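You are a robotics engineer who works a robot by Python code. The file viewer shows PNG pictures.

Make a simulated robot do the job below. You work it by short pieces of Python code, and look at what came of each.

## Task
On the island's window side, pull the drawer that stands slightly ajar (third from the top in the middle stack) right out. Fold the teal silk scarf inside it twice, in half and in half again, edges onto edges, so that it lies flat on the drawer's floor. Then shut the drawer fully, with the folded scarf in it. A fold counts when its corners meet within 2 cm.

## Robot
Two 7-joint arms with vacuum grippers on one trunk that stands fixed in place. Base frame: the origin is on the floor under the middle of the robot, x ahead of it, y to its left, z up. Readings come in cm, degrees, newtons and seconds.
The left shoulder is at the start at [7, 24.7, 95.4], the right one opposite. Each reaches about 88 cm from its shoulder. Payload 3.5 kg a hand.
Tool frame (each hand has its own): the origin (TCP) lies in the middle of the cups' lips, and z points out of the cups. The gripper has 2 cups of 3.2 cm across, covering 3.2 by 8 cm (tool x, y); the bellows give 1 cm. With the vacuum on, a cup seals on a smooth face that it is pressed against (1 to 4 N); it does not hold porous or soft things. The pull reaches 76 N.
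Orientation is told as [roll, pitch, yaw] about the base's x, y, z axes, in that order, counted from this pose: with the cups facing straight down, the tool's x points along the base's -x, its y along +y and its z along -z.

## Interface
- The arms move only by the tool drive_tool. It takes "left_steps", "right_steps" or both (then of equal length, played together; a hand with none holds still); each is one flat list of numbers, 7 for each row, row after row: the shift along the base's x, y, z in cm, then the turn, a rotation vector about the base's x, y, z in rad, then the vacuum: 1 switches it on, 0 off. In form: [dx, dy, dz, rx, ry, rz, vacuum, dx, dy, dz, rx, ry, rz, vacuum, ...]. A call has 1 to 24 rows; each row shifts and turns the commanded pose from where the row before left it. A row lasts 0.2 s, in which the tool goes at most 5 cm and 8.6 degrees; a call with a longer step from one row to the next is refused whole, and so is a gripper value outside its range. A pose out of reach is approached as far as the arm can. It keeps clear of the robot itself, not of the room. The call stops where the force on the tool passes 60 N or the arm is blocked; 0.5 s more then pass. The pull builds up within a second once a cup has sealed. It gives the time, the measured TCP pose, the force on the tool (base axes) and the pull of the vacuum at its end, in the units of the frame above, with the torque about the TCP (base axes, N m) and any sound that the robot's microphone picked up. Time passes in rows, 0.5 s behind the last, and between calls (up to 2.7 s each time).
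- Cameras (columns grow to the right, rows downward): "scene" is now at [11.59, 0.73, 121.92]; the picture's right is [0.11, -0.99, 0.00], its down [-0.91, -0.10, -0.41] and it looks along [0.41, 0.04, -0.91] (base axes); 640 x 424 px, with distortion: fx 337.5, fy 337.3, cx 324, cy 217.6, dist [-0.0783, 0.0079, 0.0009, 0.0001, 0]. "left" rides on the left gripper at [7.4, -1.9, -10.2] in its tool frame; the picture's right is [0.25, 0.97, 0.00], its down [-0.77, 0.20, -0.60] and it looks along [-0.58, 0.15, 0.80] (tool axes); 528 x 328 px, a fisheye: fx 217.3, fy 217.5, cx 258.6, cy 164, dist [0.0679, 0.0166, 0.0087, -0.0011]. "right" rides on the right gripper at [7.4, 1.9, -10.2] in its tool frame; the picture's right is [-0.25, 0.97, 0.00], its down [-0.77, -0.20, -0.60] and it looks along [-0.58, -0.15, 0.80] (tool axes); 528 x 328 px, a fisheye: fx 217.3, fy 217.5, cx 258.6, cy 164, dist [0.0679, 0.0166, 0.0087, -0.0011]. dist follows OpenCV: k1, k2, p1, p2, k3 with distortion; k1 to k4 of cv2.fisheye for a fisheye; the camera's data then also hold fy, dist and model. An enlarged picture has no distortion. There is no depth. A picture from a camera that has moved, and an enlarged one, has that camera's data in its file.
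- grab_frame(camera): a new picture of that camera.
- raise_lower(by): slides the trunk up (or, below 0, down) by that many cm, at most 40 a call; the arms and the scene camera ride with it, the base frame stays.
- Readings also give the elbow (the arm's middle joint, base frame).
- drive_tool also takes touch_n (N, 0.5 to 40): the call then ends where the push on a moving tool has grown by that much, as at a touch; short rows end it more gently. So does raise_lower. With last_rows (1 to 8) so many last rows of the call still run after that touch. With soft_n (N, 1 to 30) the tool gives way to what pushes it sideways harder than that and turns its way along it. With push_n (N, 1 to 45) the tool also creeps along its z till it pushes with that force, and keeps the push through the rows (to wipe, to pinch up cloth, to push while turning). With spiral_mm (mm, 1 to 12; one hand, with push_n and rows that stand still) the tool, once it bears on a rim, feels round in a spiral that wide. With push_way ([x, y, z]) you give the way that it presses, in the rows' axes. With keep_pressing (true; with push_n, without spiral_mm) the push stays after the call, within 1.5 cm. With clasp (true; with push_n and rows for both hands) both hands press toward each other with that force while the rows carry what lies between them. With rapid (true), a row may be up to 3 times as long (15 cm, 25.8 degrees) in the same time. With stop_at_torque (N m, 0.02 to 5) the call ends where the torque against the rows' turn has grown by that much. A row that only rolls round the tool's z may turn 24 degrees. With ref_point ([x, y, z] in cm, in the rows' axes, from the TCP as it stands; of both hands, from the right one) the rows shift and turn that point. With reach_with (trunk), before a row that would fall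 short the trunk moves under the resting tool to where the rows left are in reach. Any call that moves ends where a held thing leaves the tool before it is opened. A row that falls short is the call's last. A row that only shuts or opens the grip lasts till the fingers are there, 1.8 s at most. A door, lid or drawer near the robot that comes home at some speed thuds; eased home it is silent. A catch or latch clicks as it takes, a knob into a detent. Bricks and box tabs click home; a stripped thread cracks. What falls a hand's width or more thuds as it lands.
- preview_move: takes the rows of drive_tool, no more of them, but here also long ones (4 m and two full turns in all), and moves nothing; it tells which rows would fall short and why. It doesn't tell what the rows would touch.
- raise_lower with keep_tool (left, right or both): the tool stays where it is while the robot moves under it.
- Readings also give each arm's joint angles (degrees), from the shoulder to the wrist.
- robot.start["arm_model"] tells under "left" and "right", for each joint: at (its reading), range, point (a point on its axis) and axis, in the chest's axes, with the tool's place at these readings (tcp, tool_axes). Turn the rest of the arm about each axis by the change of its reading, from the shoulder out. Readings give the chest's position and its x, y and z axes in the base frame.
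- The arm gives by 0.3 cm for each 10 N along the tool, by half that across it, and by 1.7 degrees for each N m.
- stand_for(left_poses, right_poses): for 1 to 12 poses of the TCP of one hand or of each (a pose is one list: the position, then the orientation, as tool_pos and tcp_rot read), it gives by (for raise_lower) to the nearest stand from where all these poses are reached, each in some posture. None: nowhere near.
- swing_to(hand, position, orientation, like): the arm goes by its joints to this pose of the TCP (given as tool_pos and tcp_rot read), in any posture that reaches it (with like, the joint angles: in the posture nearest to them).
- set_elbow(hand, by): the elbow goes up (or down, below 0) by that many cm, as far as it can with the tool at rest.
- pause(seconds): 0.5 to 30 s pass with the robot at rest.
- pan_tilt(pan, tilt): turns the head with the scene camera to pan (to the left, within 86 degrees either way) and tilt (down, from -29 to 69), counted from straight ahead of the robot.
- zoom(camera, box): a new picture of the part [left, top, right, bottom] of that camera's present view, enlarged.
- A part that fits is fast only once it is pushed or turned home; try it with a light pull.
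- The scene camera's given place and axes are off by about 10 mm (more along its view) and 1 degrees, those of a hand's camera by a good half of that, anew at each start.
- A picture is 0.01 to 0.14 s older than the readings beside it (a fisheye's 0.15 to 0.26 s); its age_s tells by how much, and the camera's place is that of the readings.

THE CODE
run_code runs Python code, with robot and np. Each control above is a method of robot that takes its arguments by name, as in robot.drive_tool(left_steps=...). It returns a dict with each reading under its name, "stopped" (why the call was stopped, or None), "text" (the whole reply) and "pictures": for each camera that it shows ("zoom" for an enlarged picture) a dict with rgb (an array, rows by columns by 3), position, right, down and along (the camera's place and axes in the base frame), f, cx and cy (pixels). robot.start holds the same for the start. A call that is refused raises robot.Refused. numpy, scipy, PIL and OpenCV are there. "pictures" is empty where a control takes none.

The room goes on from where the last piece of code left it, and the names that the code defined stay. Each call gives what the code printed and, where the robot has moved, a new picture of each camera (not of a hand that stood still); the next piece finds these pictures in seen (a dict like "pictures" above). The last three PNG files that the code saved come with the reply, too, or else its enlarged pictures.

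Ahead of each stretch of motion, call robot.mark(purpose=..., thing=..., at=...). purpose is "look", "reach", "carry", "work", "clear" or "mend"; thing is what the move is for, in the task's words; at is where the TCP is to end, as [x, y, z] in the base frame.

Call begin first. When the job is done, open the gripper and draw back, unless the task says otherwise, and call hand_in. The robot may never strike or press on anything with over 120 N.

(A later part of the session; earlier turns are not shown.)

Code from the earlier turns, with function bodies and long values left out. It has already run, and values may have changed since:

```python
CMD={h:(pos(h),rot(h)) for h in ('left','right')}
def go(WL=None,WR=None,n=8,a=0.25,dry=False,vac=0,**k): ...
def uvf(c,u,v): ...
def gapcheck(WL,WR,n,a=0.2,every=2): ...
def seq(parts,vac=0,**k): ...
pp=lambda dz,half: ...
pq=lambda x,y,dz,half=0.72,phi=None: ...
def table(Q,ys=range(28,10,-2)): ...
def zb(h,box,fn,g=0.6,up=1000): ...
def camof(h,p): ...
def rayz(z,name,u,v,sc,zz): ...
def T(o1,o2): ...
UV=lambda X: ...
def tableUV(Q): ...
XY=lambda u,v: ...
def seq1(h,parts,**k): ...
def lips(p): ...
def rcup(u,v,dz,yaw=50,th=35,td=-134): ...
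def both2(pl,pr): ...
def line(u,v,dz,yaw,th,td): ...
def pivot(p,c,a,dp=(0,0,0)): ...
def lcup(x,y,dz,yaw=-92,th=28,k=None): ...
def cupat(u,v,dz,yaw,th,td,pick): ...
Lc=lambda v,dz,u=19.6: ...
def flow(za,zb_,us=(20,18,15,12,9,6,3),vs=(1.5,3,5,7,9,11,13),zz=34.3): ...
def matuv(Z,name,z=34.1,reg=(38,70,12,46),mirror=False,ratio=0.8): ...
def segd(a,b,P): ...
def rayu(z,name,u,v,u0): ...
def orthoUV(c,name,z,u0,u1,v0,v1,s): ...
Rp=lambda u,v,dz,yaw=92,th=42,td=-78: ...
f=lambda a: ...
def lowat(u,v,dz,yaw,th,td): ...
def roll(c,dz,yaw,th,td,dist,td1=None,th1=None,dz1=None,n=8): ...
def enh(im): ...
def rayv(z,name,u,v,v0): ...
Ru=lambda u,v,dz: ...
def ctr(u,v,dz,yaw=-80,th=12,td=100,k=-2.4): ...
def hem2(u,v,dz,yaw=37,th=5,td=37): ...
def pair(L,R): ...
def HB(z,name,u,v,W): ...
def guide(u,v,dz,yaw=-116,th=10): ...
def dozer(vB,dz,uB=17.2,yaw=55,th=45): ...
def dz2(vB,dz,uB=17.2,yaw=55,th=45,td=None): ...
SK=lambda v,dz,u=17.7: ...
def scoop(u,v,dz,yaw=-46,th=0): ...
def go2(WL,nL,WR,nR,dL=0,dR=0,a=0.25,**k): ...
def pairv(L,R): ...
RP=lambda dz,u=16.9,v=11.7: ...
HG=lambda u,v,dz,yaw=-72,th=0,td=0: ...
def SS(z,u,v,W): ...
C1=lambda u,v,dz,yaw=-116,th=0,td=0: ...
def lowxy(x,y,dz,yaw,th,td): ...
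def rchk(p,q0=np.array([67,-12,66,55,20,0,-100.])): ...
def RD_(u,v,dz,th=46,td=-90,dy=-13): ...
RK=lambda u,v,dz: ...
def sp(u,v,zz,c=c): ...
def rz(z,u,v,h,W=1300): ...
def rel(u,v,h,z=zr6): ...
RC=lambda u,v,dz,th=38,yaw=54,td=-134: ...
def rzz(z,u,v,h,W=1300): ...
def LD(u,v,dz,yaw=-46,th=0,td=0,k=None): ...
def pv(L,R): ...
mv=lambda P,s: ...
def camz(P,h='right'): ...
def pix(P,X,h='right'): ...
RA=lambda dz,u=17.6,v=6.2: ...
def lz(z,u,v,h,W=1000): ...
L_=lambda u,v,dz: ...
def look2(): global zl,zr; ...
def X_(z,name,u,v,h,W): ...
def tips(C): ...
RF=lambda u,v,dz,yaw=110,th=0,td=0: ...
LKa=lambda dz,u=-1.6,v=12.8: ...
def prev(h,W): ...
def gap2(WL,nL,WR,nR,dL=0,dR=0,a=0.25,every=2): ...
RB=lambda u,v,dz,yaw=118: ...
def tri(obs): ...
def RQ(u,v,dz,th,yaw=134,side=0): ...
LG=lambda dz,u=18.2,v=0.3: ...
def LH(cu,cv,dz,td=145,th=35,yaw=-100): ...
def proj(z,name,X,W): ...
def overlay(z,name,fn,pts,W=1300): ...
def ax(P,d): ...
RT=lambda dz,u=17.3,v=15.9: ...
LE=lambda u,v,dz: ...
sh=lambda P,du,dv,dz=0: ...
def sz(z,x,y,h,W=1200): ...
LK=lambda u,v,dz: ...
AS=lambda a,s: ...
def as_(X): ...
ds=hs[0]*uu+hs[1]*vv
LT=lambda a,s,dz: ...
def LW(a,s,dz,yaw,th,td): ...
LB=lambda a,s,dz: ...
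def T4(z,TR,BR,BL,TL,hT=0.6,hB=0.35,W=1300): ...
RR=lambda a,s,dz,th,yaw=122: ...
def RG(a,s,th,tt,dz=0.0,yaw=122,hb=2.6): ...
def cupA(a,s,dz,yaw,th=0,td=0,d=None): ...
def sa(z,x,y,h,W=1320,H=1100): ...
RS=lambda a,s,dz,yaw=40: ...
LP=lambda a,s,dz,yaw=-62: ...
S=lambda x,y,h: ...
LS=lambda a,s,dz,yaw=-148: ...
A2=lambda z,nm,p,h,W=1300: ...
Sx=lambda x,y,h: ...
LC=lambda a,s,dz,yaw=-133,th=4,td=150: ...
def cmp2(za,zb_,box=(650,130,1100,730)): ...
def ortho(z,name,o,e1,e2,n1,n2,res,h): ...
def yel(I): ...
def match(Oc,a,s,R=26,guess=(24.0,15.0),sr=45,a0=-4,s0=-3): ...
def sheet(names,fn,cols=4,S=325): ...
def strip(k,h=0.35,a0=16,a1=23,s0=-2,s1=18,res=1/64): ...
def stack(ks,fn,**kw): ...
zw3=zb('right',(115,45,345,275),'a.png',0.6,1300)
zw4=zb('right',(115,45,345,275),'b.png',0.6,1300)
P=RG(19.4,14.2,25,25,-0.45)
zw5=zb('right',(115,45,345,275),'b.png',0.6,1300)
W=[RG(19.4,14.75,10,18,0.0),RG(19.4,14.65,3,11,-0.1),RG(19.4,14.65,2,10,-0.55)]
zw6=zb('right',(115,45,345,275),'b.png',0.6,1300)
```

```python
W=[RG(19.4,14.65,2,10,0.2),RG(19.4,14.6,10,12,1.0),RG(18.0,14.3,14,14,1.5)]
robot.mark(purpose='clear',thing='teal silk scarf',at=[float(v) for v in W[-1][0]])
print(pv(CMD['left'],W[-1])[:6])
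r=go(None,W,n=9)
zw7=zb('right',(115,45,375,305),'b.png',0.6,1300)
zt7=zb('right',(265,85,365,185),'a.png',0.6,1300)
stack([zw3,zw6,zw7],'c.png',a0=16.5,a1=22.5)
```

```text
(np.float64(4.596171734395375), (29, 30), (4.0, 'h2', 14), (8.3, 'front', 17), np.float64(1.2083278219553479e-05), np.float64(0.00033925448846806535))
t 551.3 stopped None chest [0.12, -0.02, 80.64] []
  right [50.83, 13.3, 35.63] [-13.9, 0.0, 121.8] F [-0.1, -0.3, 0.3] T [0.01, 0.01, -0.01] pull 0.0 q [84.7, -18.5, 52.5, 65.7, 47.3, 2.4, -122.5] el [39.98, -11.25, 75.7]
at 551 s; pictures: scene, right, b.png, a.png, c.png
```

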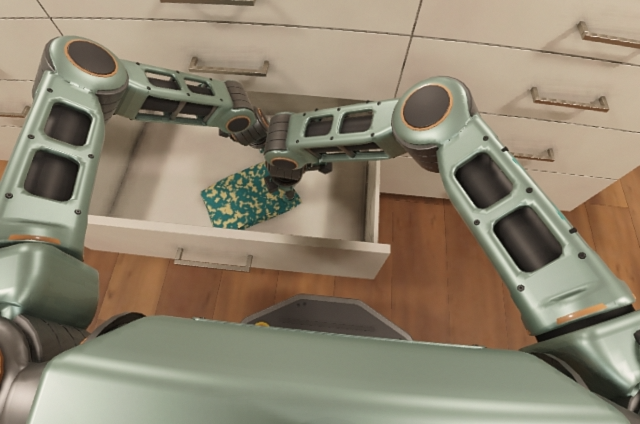

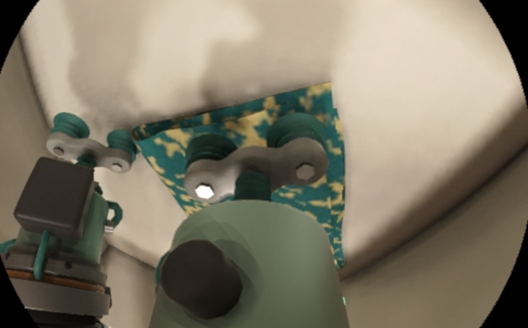

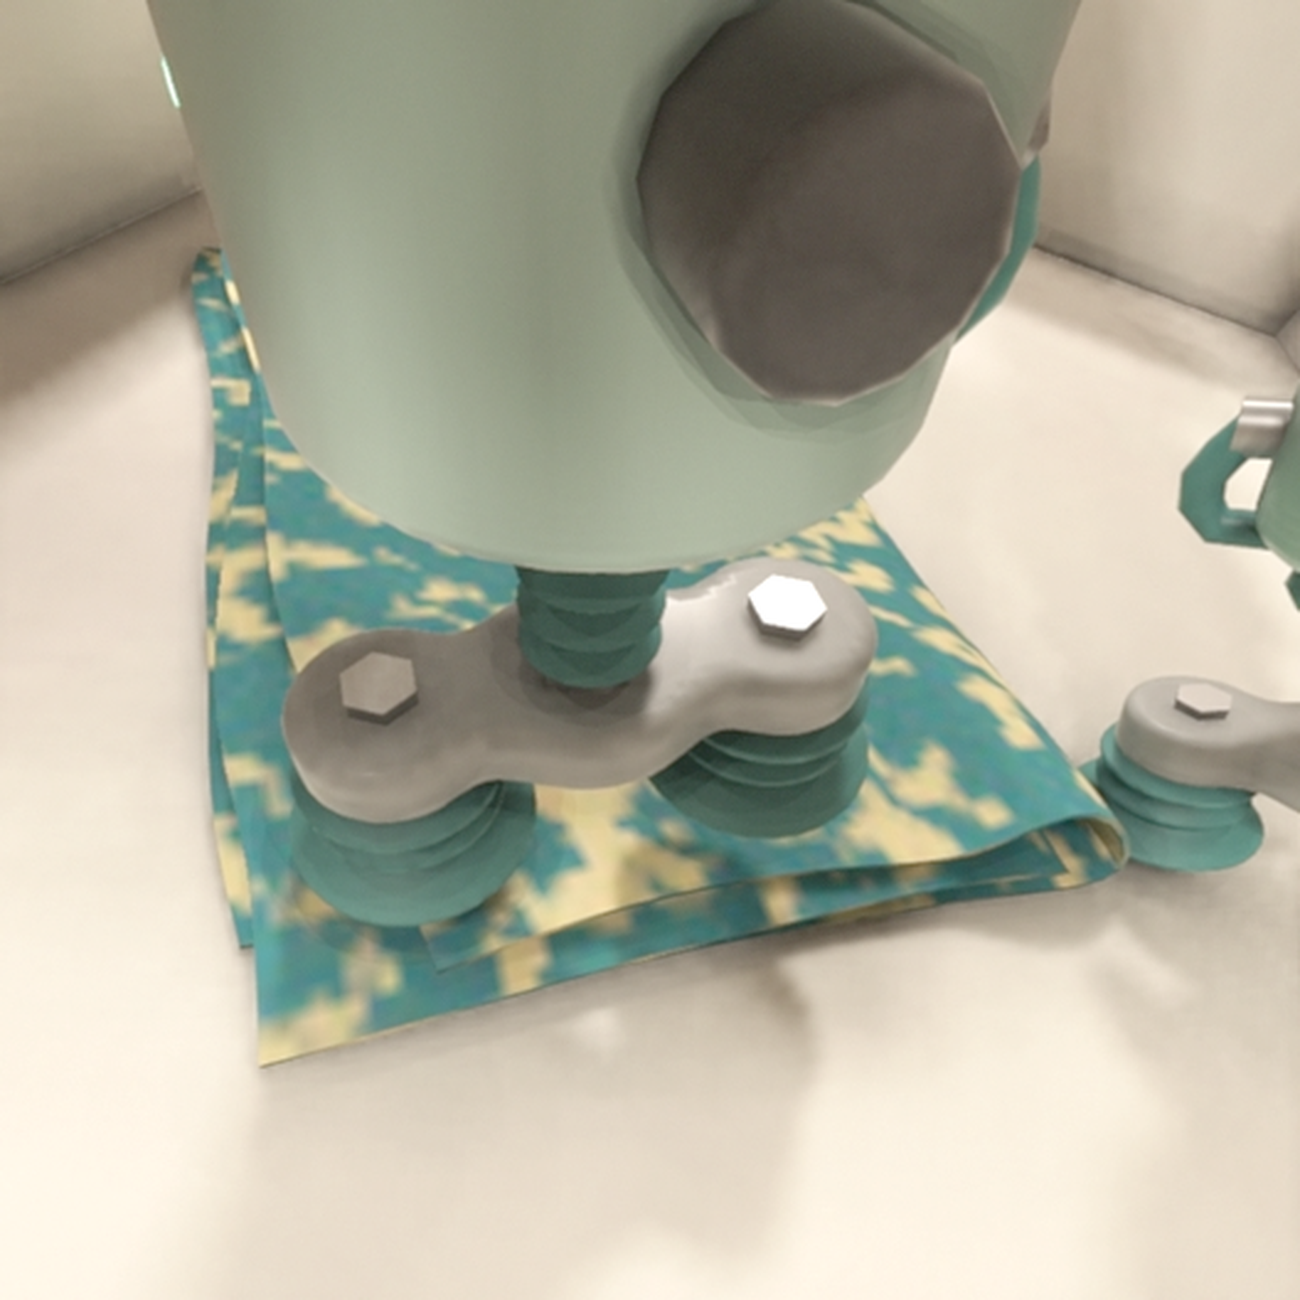

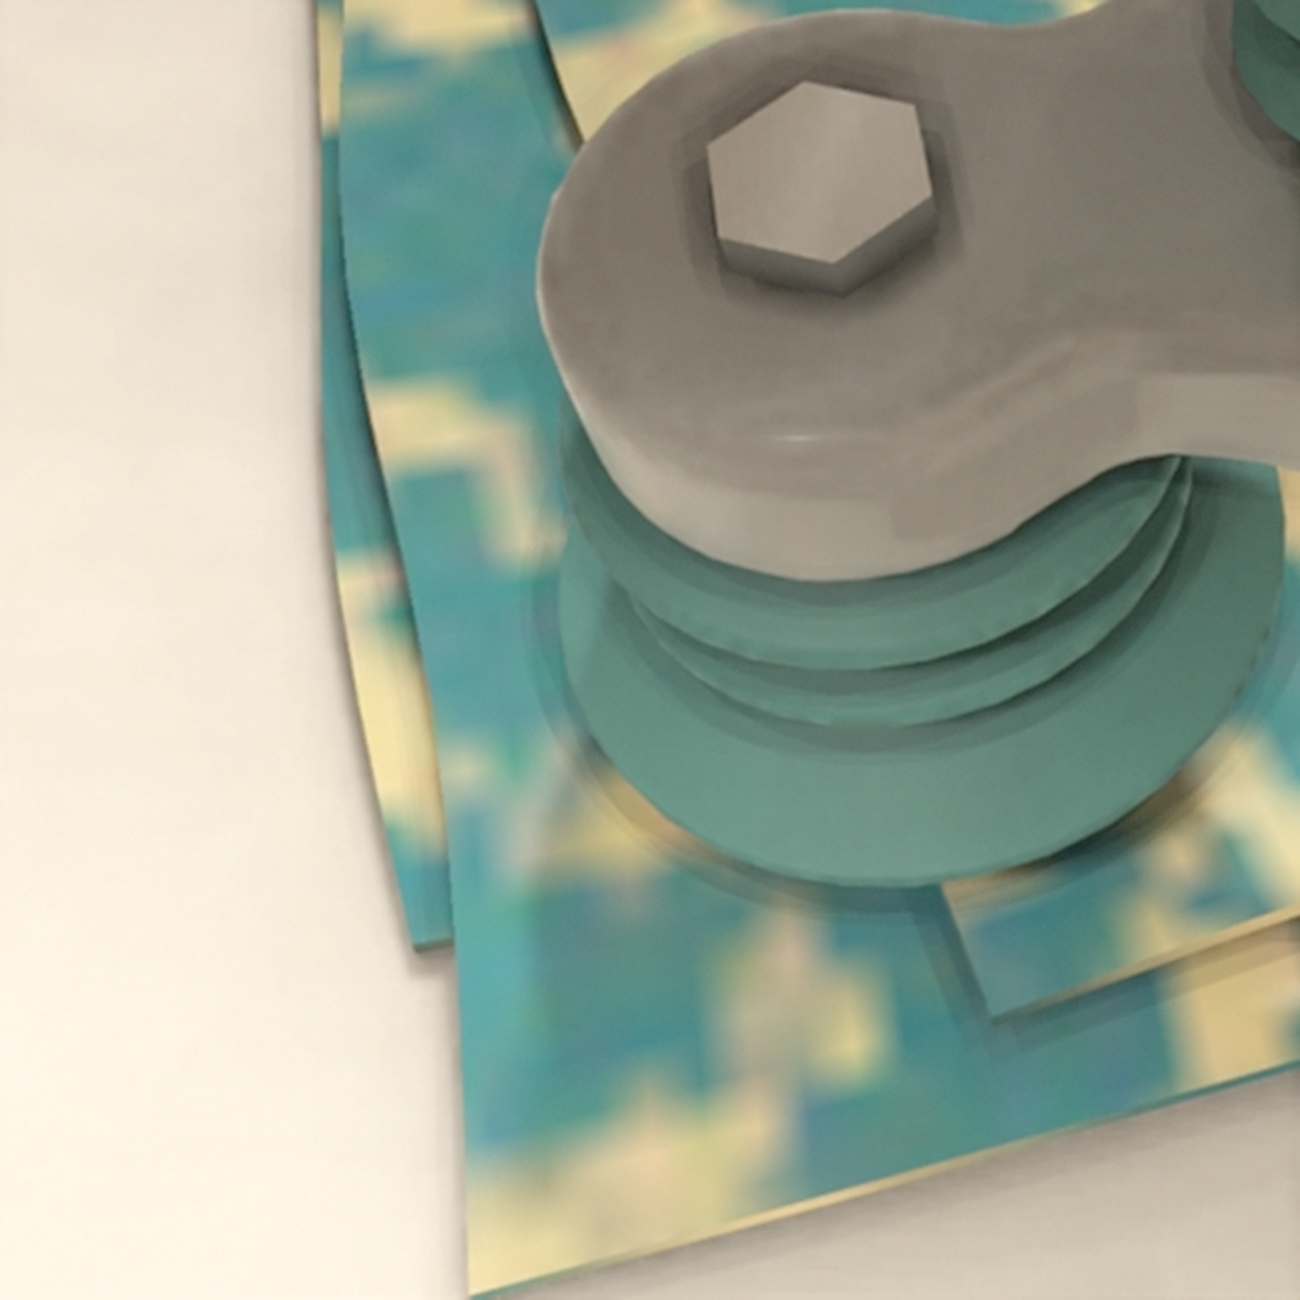

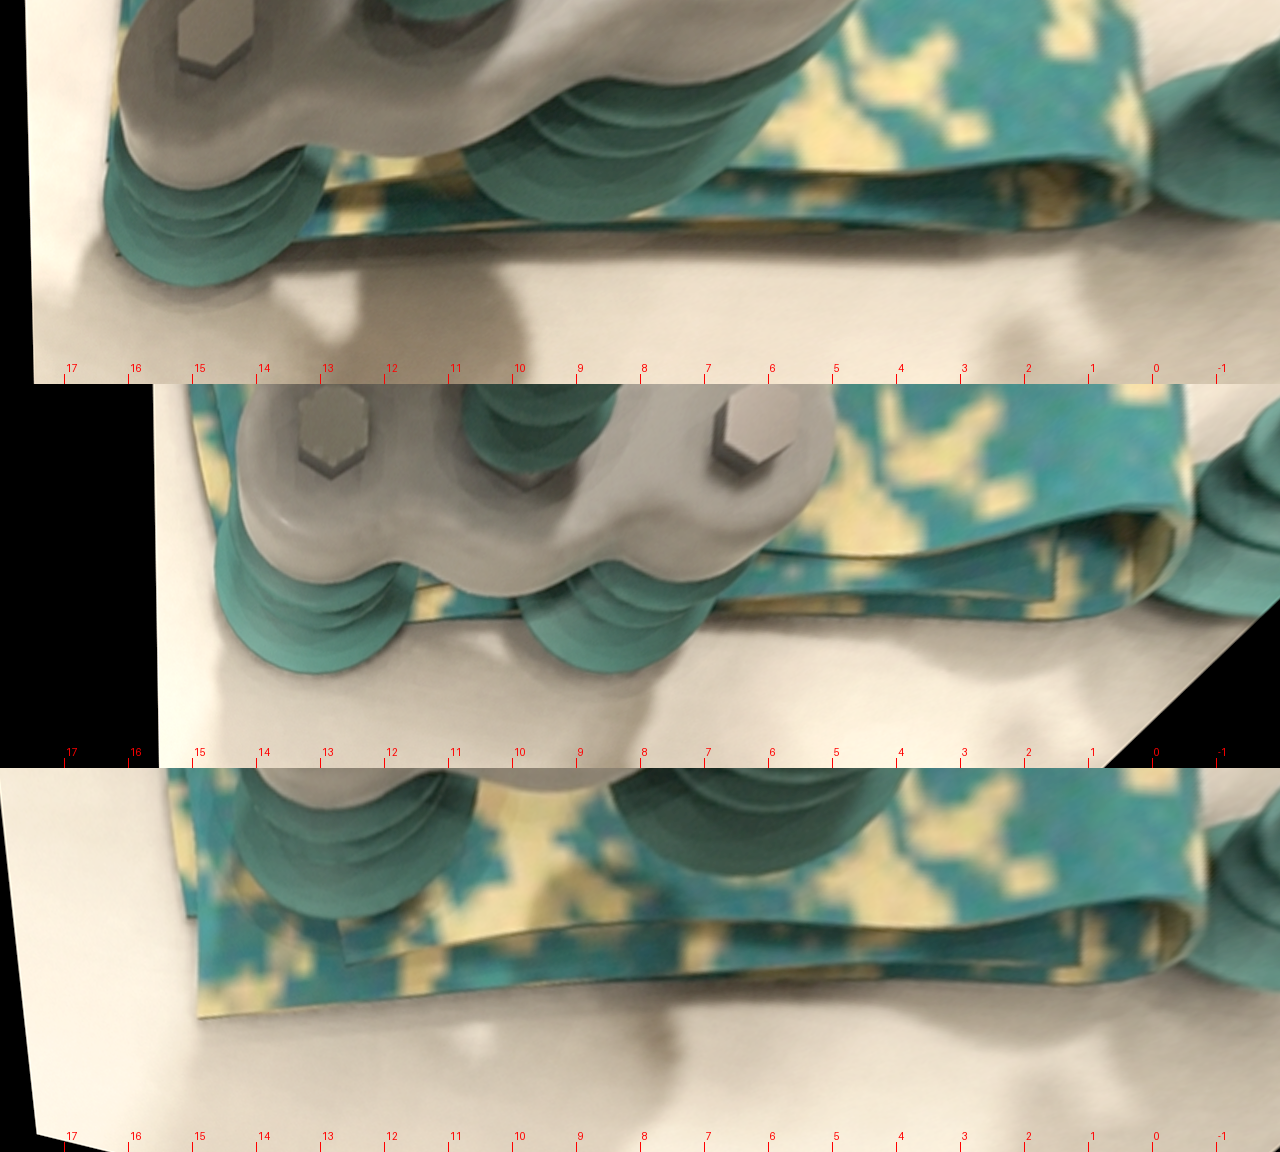

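```python
C=T4(zw7,(440,968),(260,1066),(240,947),None)
RH=lambda a,s,dz,yaw=122: cupA(a,s,dz,yaw,d=-ds)
WR=[RG(19.0,17.0,9,9,1.4),RH(19.65,16.3,1.0),RH(19.65,16.3,0.2),RH(19.65,16.3,-0.45)]
WL=[LB(19.0,-1.2,0.4),LB(19.0,-1.0,2.2),cupA(18.3,1.5,2.3,-80,10,165,d=-ds),LP(17.9,3.8,1.3)]
print(pv(LP(17.9,5.4,0.5),WR[-1])[:6])
gap2(WL,16,WR,12,dL=4,every=2)
```

```text
{'TR': [19.63, 12.6], 'BR': [20.4, 14.91], 'BL': [18.71, 15.09]}
{'TR-BR': 2.44, 'TR-BL': 2.7, 'BR-BL': 1.72}
(np.float64(2.1130848608053743), (30, 30), (6.1, 'h2', 11), (4.3, 'wallR', 9), np.float64(0.0008650446929719007), np.float64(0.00010953900947603615))
2 [64.  18.6 35.1] [50.4 12.6 35.8] gap 4.9 (4.0, 'h2', 14) (8.2, 'front', 17) lip 0.1 1.6 err 0.0 0.0
4 [64.  18.6 35.1] [49.1 11.  35.4] gap 5.8 (4.0, 'h2', 14) (7.0, 'wallR', 9) lip 0.1 1.5 err 0.0 0.0
6 [64.4 18.9 36. ] [47.1  9.3 35.1] gap 7.6 (3.4, 'h2', 14) (5.6, 'wallR', 9) lip 1.0 1.5 err 0.0 0.0
8 [63.7 18.6 37.3] [45.1  7.8 34.8] gap 8.2 (3.6, 'h2', 15) (4.5, 'wallR', 9) lip 2.3 1.4 err 0.0 0.0
10 [61.1 18.2 37.1] [44.7  7.4 33.7] gap 7.0 (4.7, 'h2', 15) (4.3, 'wallR', 9) lip 2.4 0.4 err 0.0 0.0
12 [58.  17.8 36.7] [44.7  7.4 32.9] gap 5.6 (5.8, 'h2', 15) (4.3, 'wallR', 9) lip 2.4 -0.4 err 0.0 0.0
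14 [56.  17.3 36.3] [44.7  7.4 32.9] gap 4.6 (6.0, 'h2', 15) (4.3, 'wallR', 9) lip 2.4 -0.4 err 0.0 0.0
16 [54.8 16.6 35.6] [44.7  7.4 32.9] gap 4.0 (5.6, 'h2', 14) (4.3, 'wallR', 9) lip 2.0 -0.4 err 0.0 0.0
18 [54.3 16.  34.9] [44.7  7.4 32.9] gap 3.7 (5.0, 'h2', 14) (4.3, 'wallR', 9) lip 1.6 -0.4 err 0.0 0.0
20 [54.2 15.8 34.7] [44.7  7.4 32.9] gap 3.7 (4.8, 'h2', 14) (4.3, 'wallR', 9) lip 1.4 -0.4 err 0.0 0.0
every row is in reach
at 551 s; pictures: scene
```

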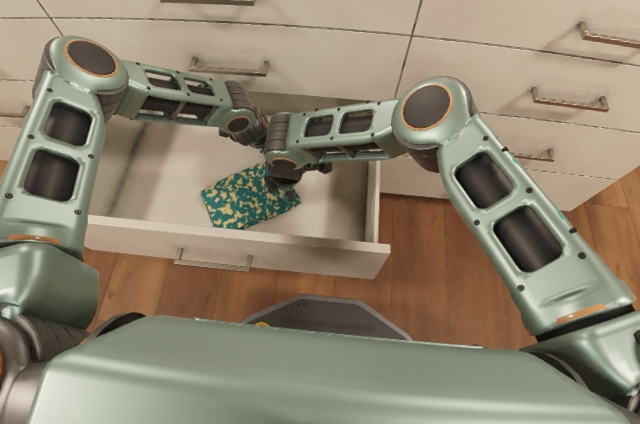

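```python
WR=[RG(19.0,17.0,9,9,1.4),RH(19.6,16.0,1.0),RH(19.6,16.0,0.2),RH(19.6,16.0,-0.45)]
robot.mark(purpose='reach',thing='teal silk scarf',at=[float(v) for v in WL[-1][0]])
r=go2(WL,16,WR,12,dL=4)
zv1=zb('right',(70,60,290,280),'a.png',0.6,1300)
stack([zw7,zv1],'b.png',a0=16,a1=22.5)
zl6=zb('left',(140,40,400,300),'c.png',0.6,1000)
```

```text
t 555.8 stopped None chest [0.04, 0.07, 80.54] []
  left [54.0, 15.65, 34.63] [-0.1, -0.2, -62.2] F [-0.7, -0.2, -0.1] T [-0.04, 0.0, -0.02] pull 0.1 q [85.1, 17.6, 57.0, 79.7, 55.1, -1.3, -88.4] el [41.57, 32.87, 75.83]
  right [44.75, 7.6, 32.87] [-0.1, -0.4, 121.7] F [0.1, -0.3, 3.6] T [0.04, 0.02, 0.0] pull 0.1 q [83.9, -15.4, 50.8, 72.8, 51.9, -4.6, -119.8] el [40.53, -13.03, 74.98]
at 556 s; pictures: scene, right, left, a.png, b.png, c.png
```

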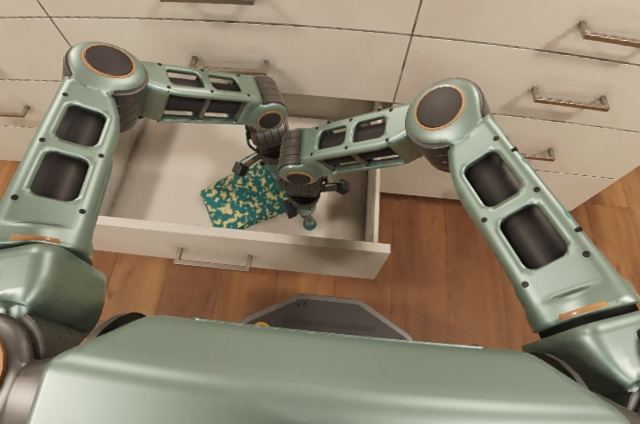

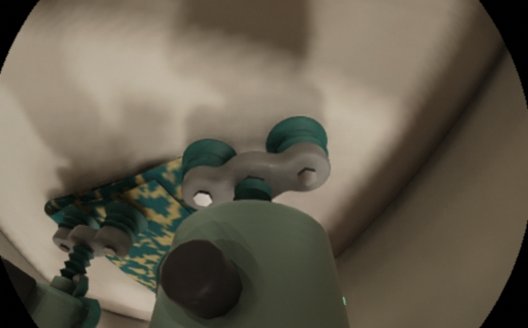

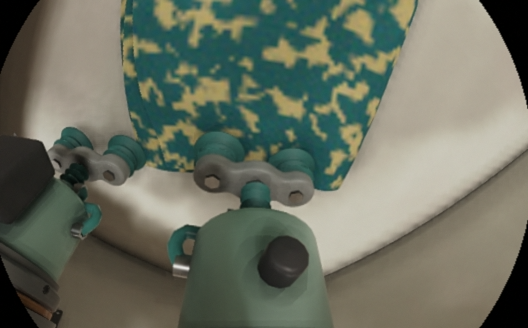

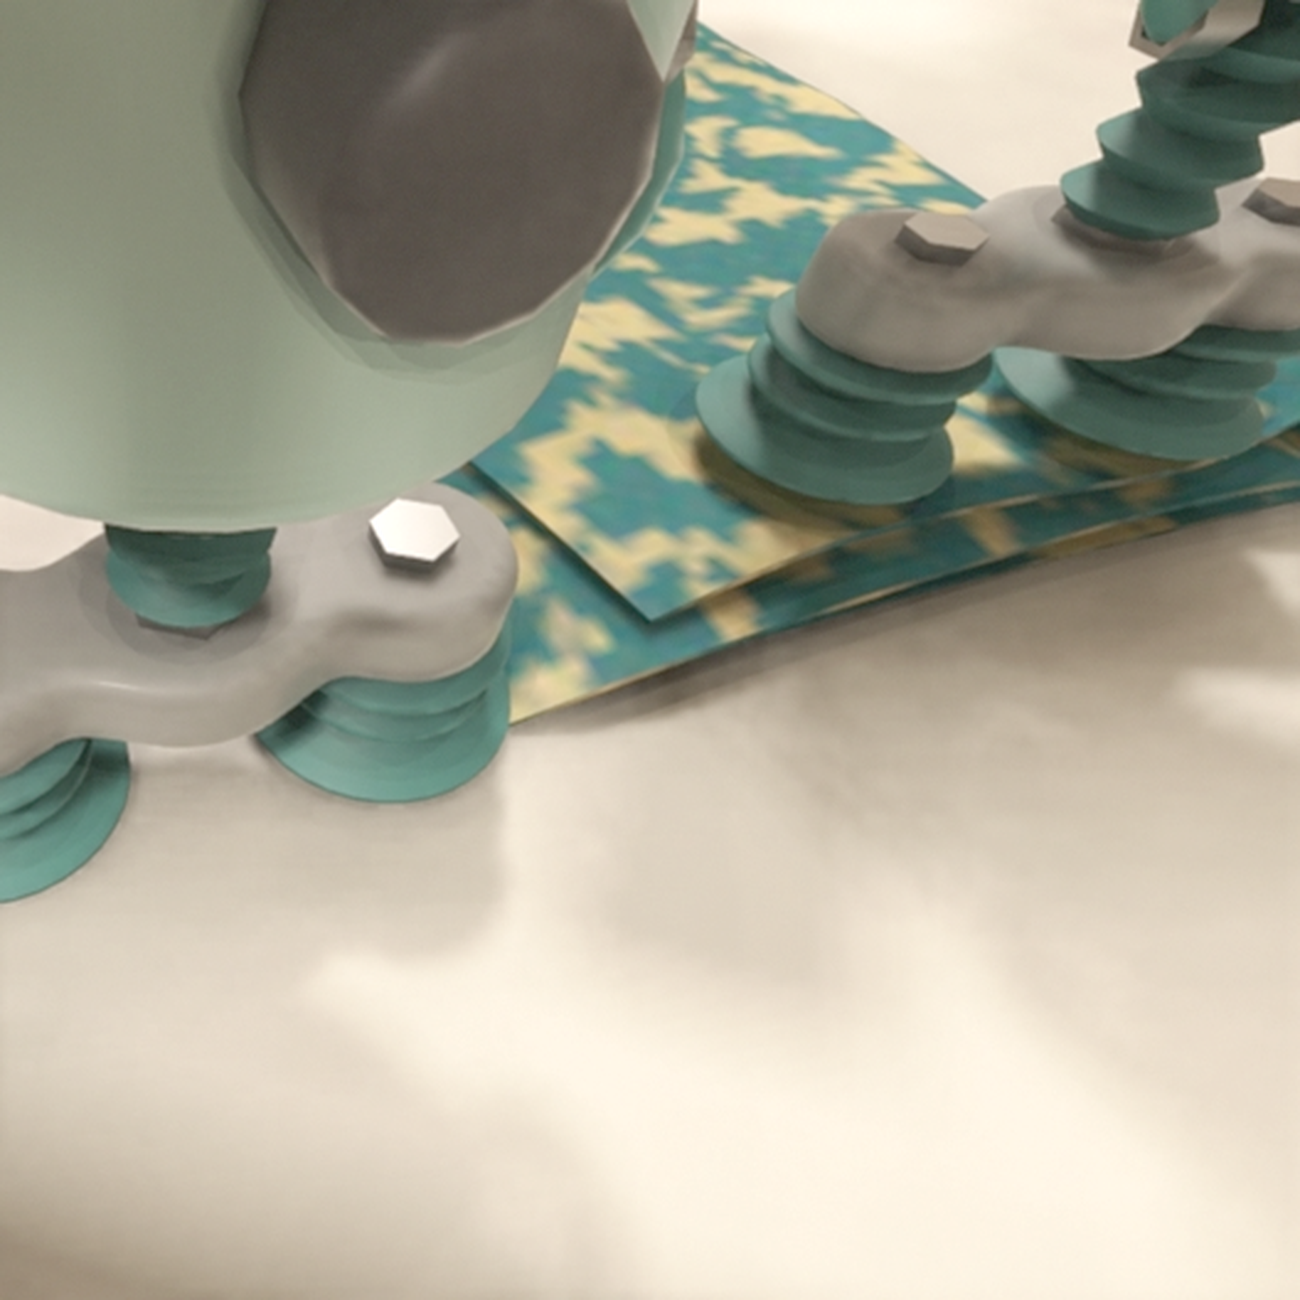

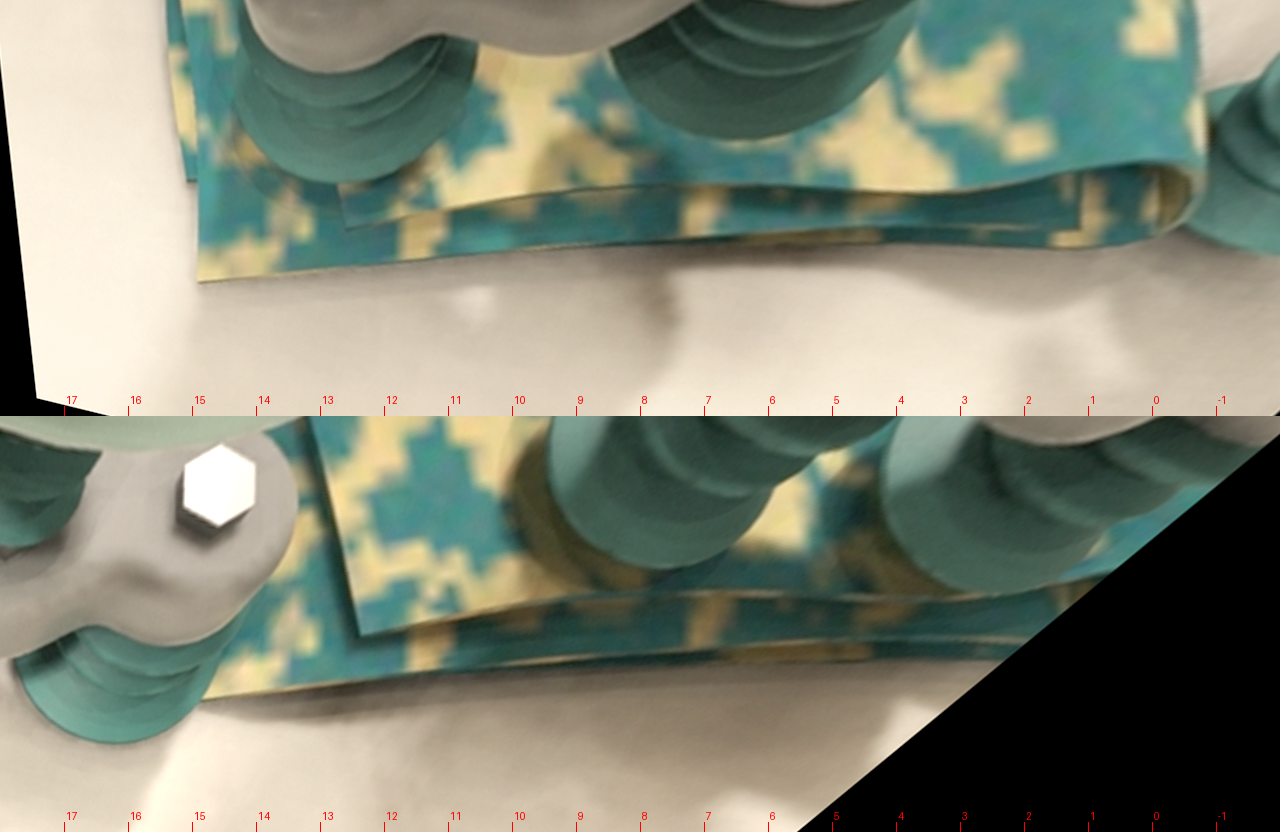

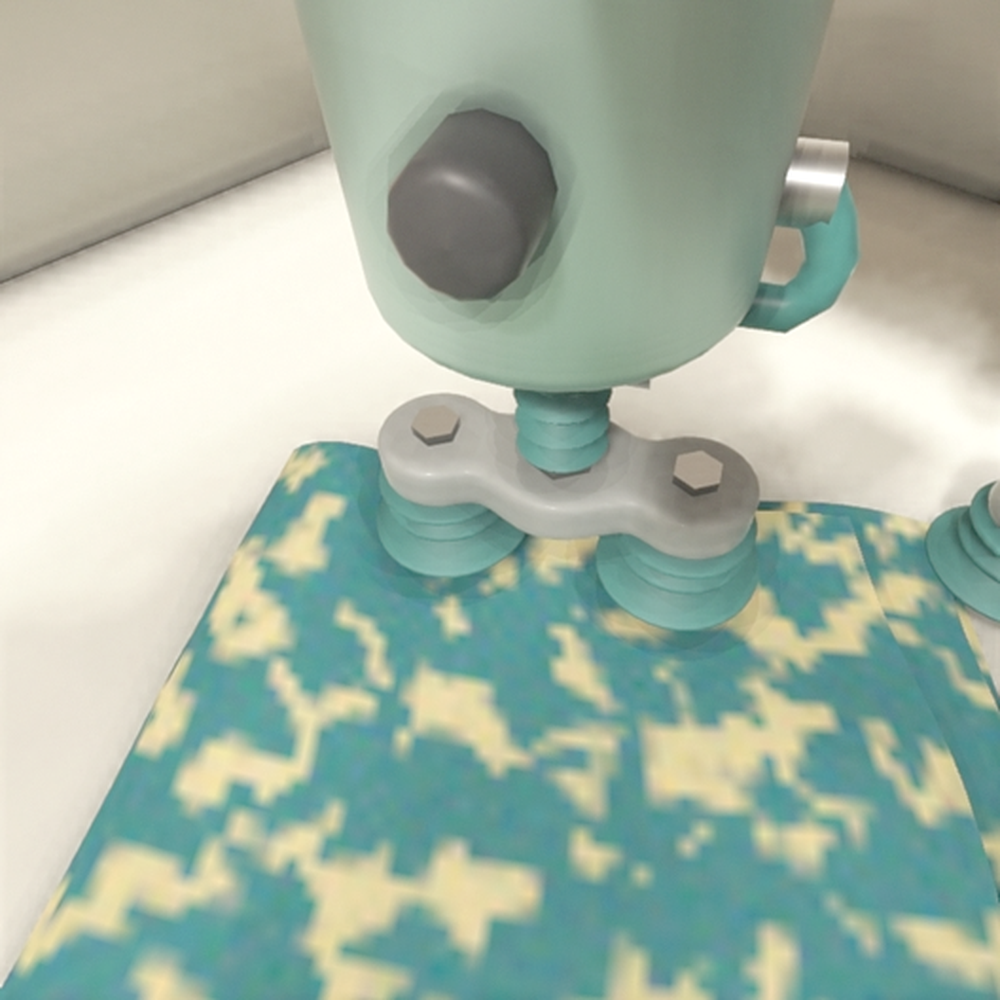

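```python
for h in (0.4,0.6,0.8,1.0): print(h,A2(zv1,'right',(650,620),h),A2(zl6,'left',(853,517),h,1000))
robot.mark(purpose='work',thing='teal silk scarf',at=[float(v) for v in LP(17.9,4.5,0.5)[0]])
r=go([LP(17.9,3.8,0.55),LP(17.9,4.0,0.5),LP(17.9,4.5,0.5)],None,n=7)
zv2=zb('right',(40,90,240,290),'a.png',0.6,1300)
stack([zv1,zv2],'b.png',a0=16,a1=22.5,h=0.5)
zl7=zb('left',(100,90,360,250),'c.png',0.6,1000)
```

```text
0.4 [19.46, 12.41] [20.33, 12.73]
0.6 [19.59, 12.59] [20.15, 12.64]
0.8 [19.73, 12.76] [19.98, 12.56]
1.0 [19.86, 12.94] [19.81, 12.48]
t 557.4 stopped None chest [0.04, 0.07, 80.54] []
  left [53.45, 15.22, 33.82] [-0.1, -0.2, -62.2] F [0.3, 1.1, 0.5] T [0.0, -0.02, 0.0] pull 0.1 q [84.3, 17.2, 56.6, 80.1, 54.4, -0.4, -87.6] el [41.65, 32.89, 75.09]
at 557 s; pictures: scene, left, a.png, b.png, c.png
```

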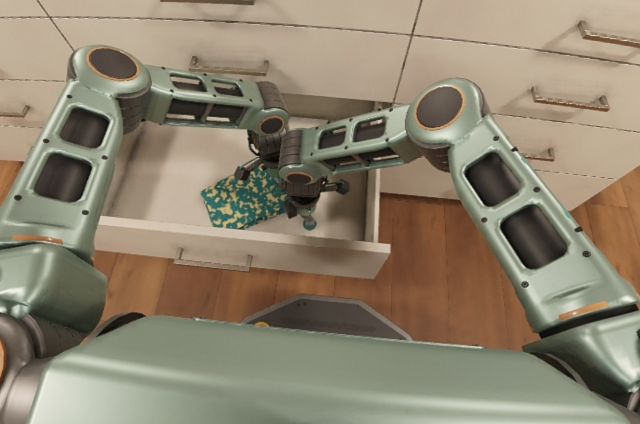

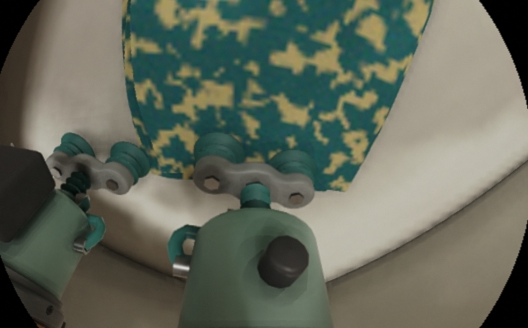

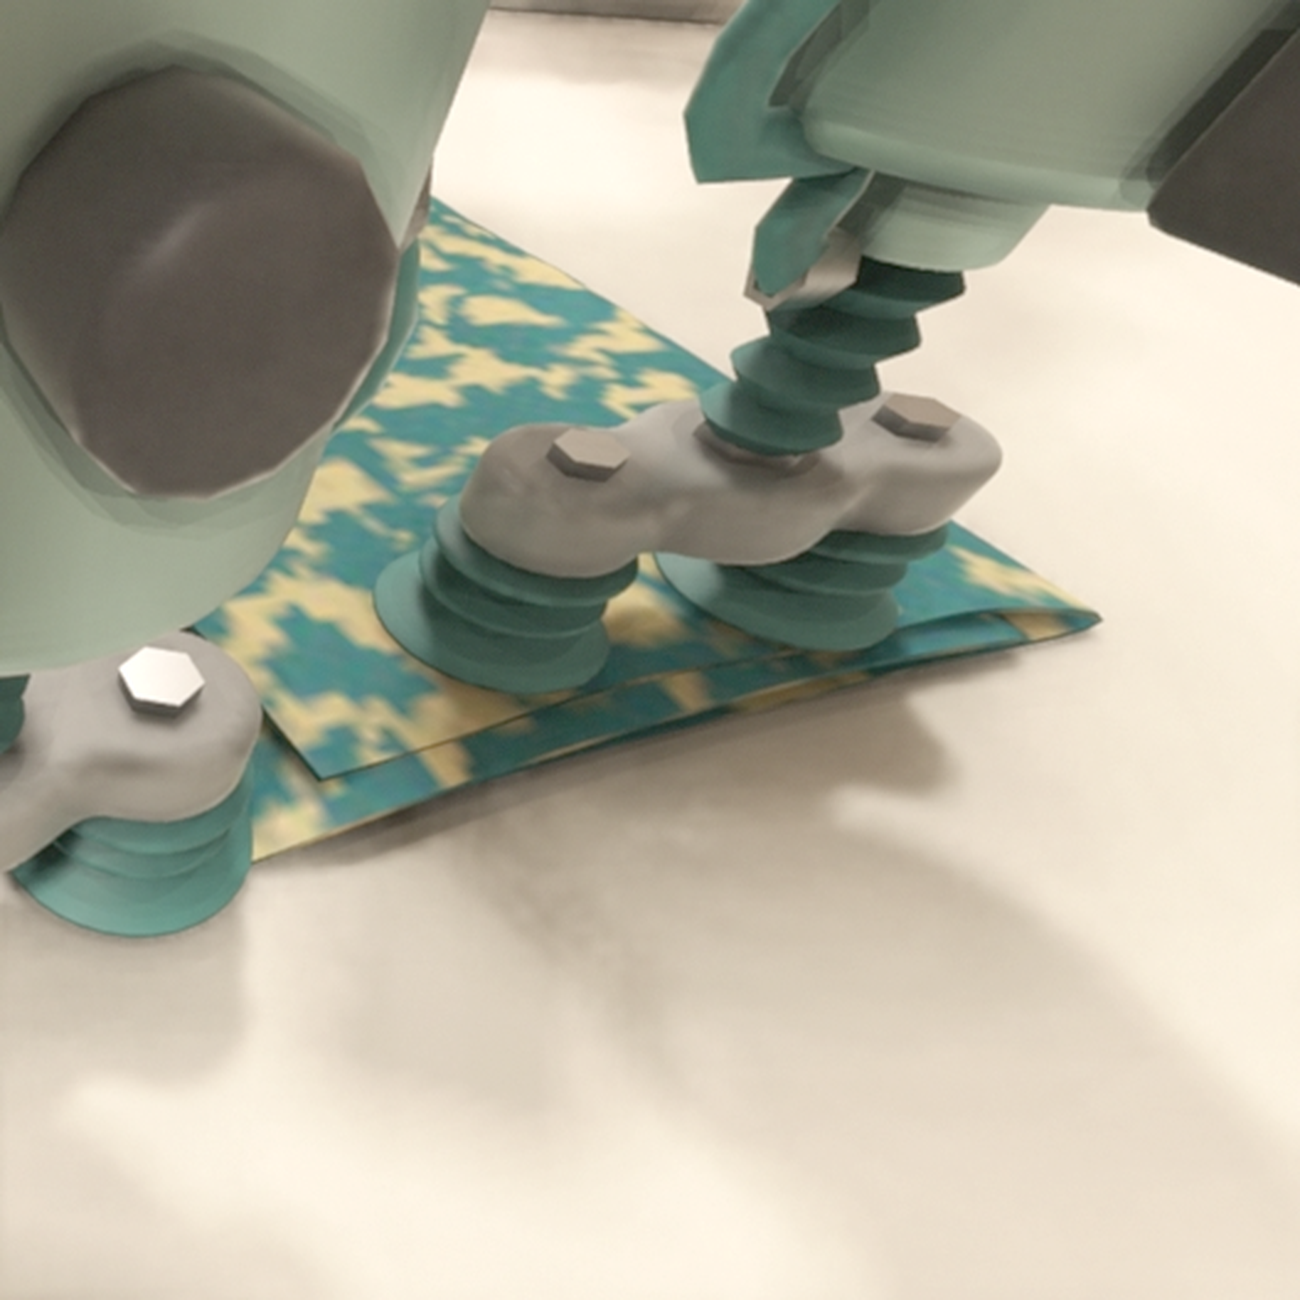

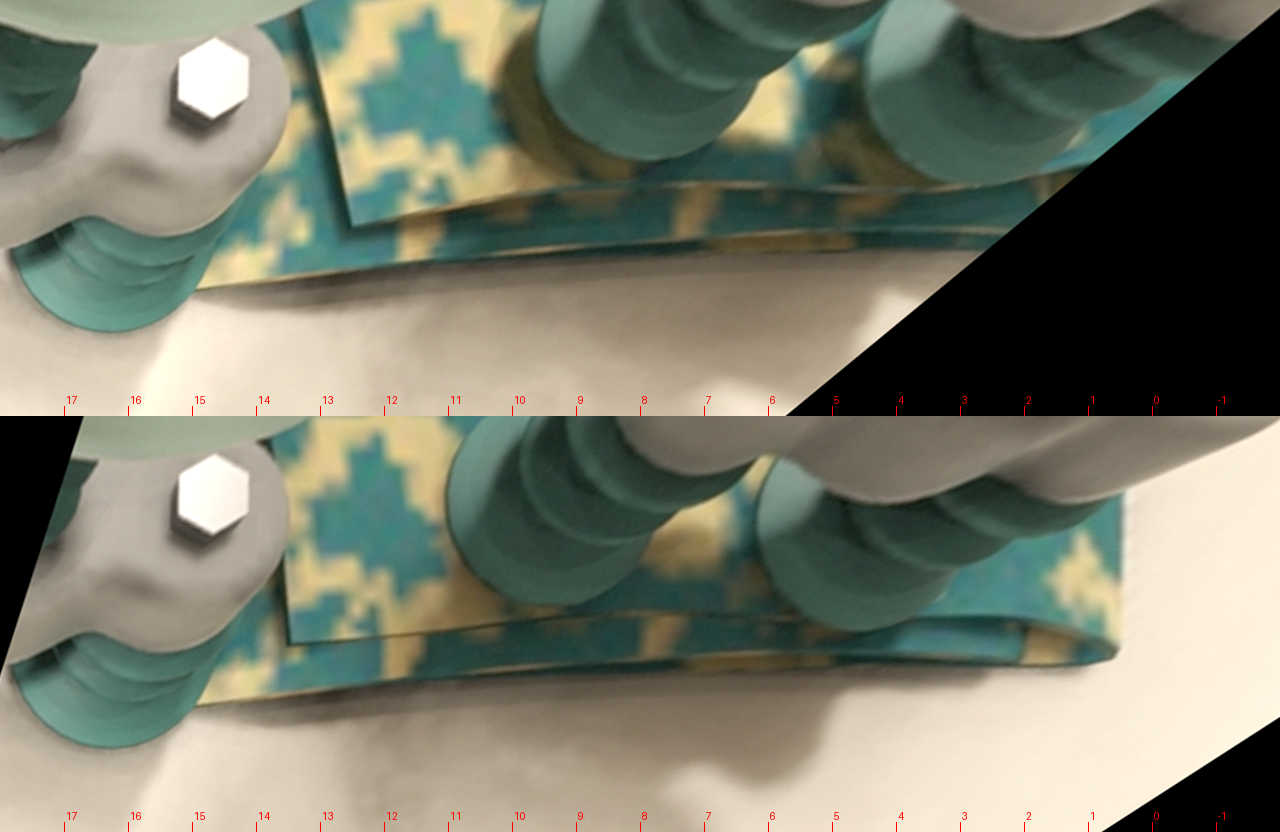

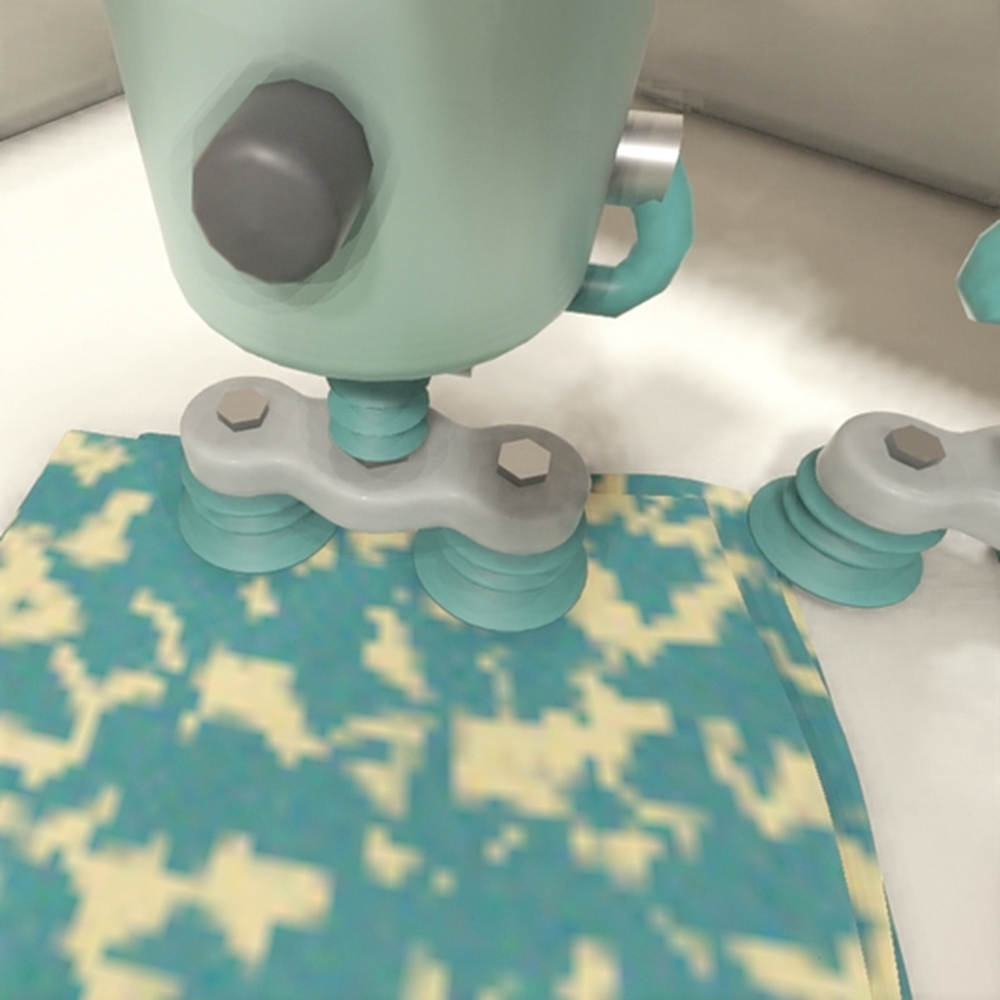

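```python
robot.mark(purpose='work',thing='teal silk scarf',at=[float(v) for v in LP(17.9,5.15,0.6)[0]])
r=go([LP(17.9,4.7,0.6),LP(17.9,5.15,0.6)],None,n=5)
zv3=zb('right',(40,90,240,290),'a.png',0.6,1300)
stack([zv1,zv2,zv3],'b.png',a0=16.5,a1=22,h=0.5)
zl8=zb('left',(110,110,230,230),'c.png',0.6,1000)
```

```text
t 558.7 stopped None chest [0.04, 0.07, 80.54] []
  left [52.86, 14.91, 33.99] [-0.1, -0.2, -62.2] F [-1.0, 0.4, -0.6] T [0.02, -0.01, 0.01] pull 0.0 q [84.5, 17.3, 56.7, 81.5, 54.6, 0.2, -86.6] el [41.56, 32.71, 75.41]
at 559 s; pictures: scene, left, a.png, b.png, c.png
```

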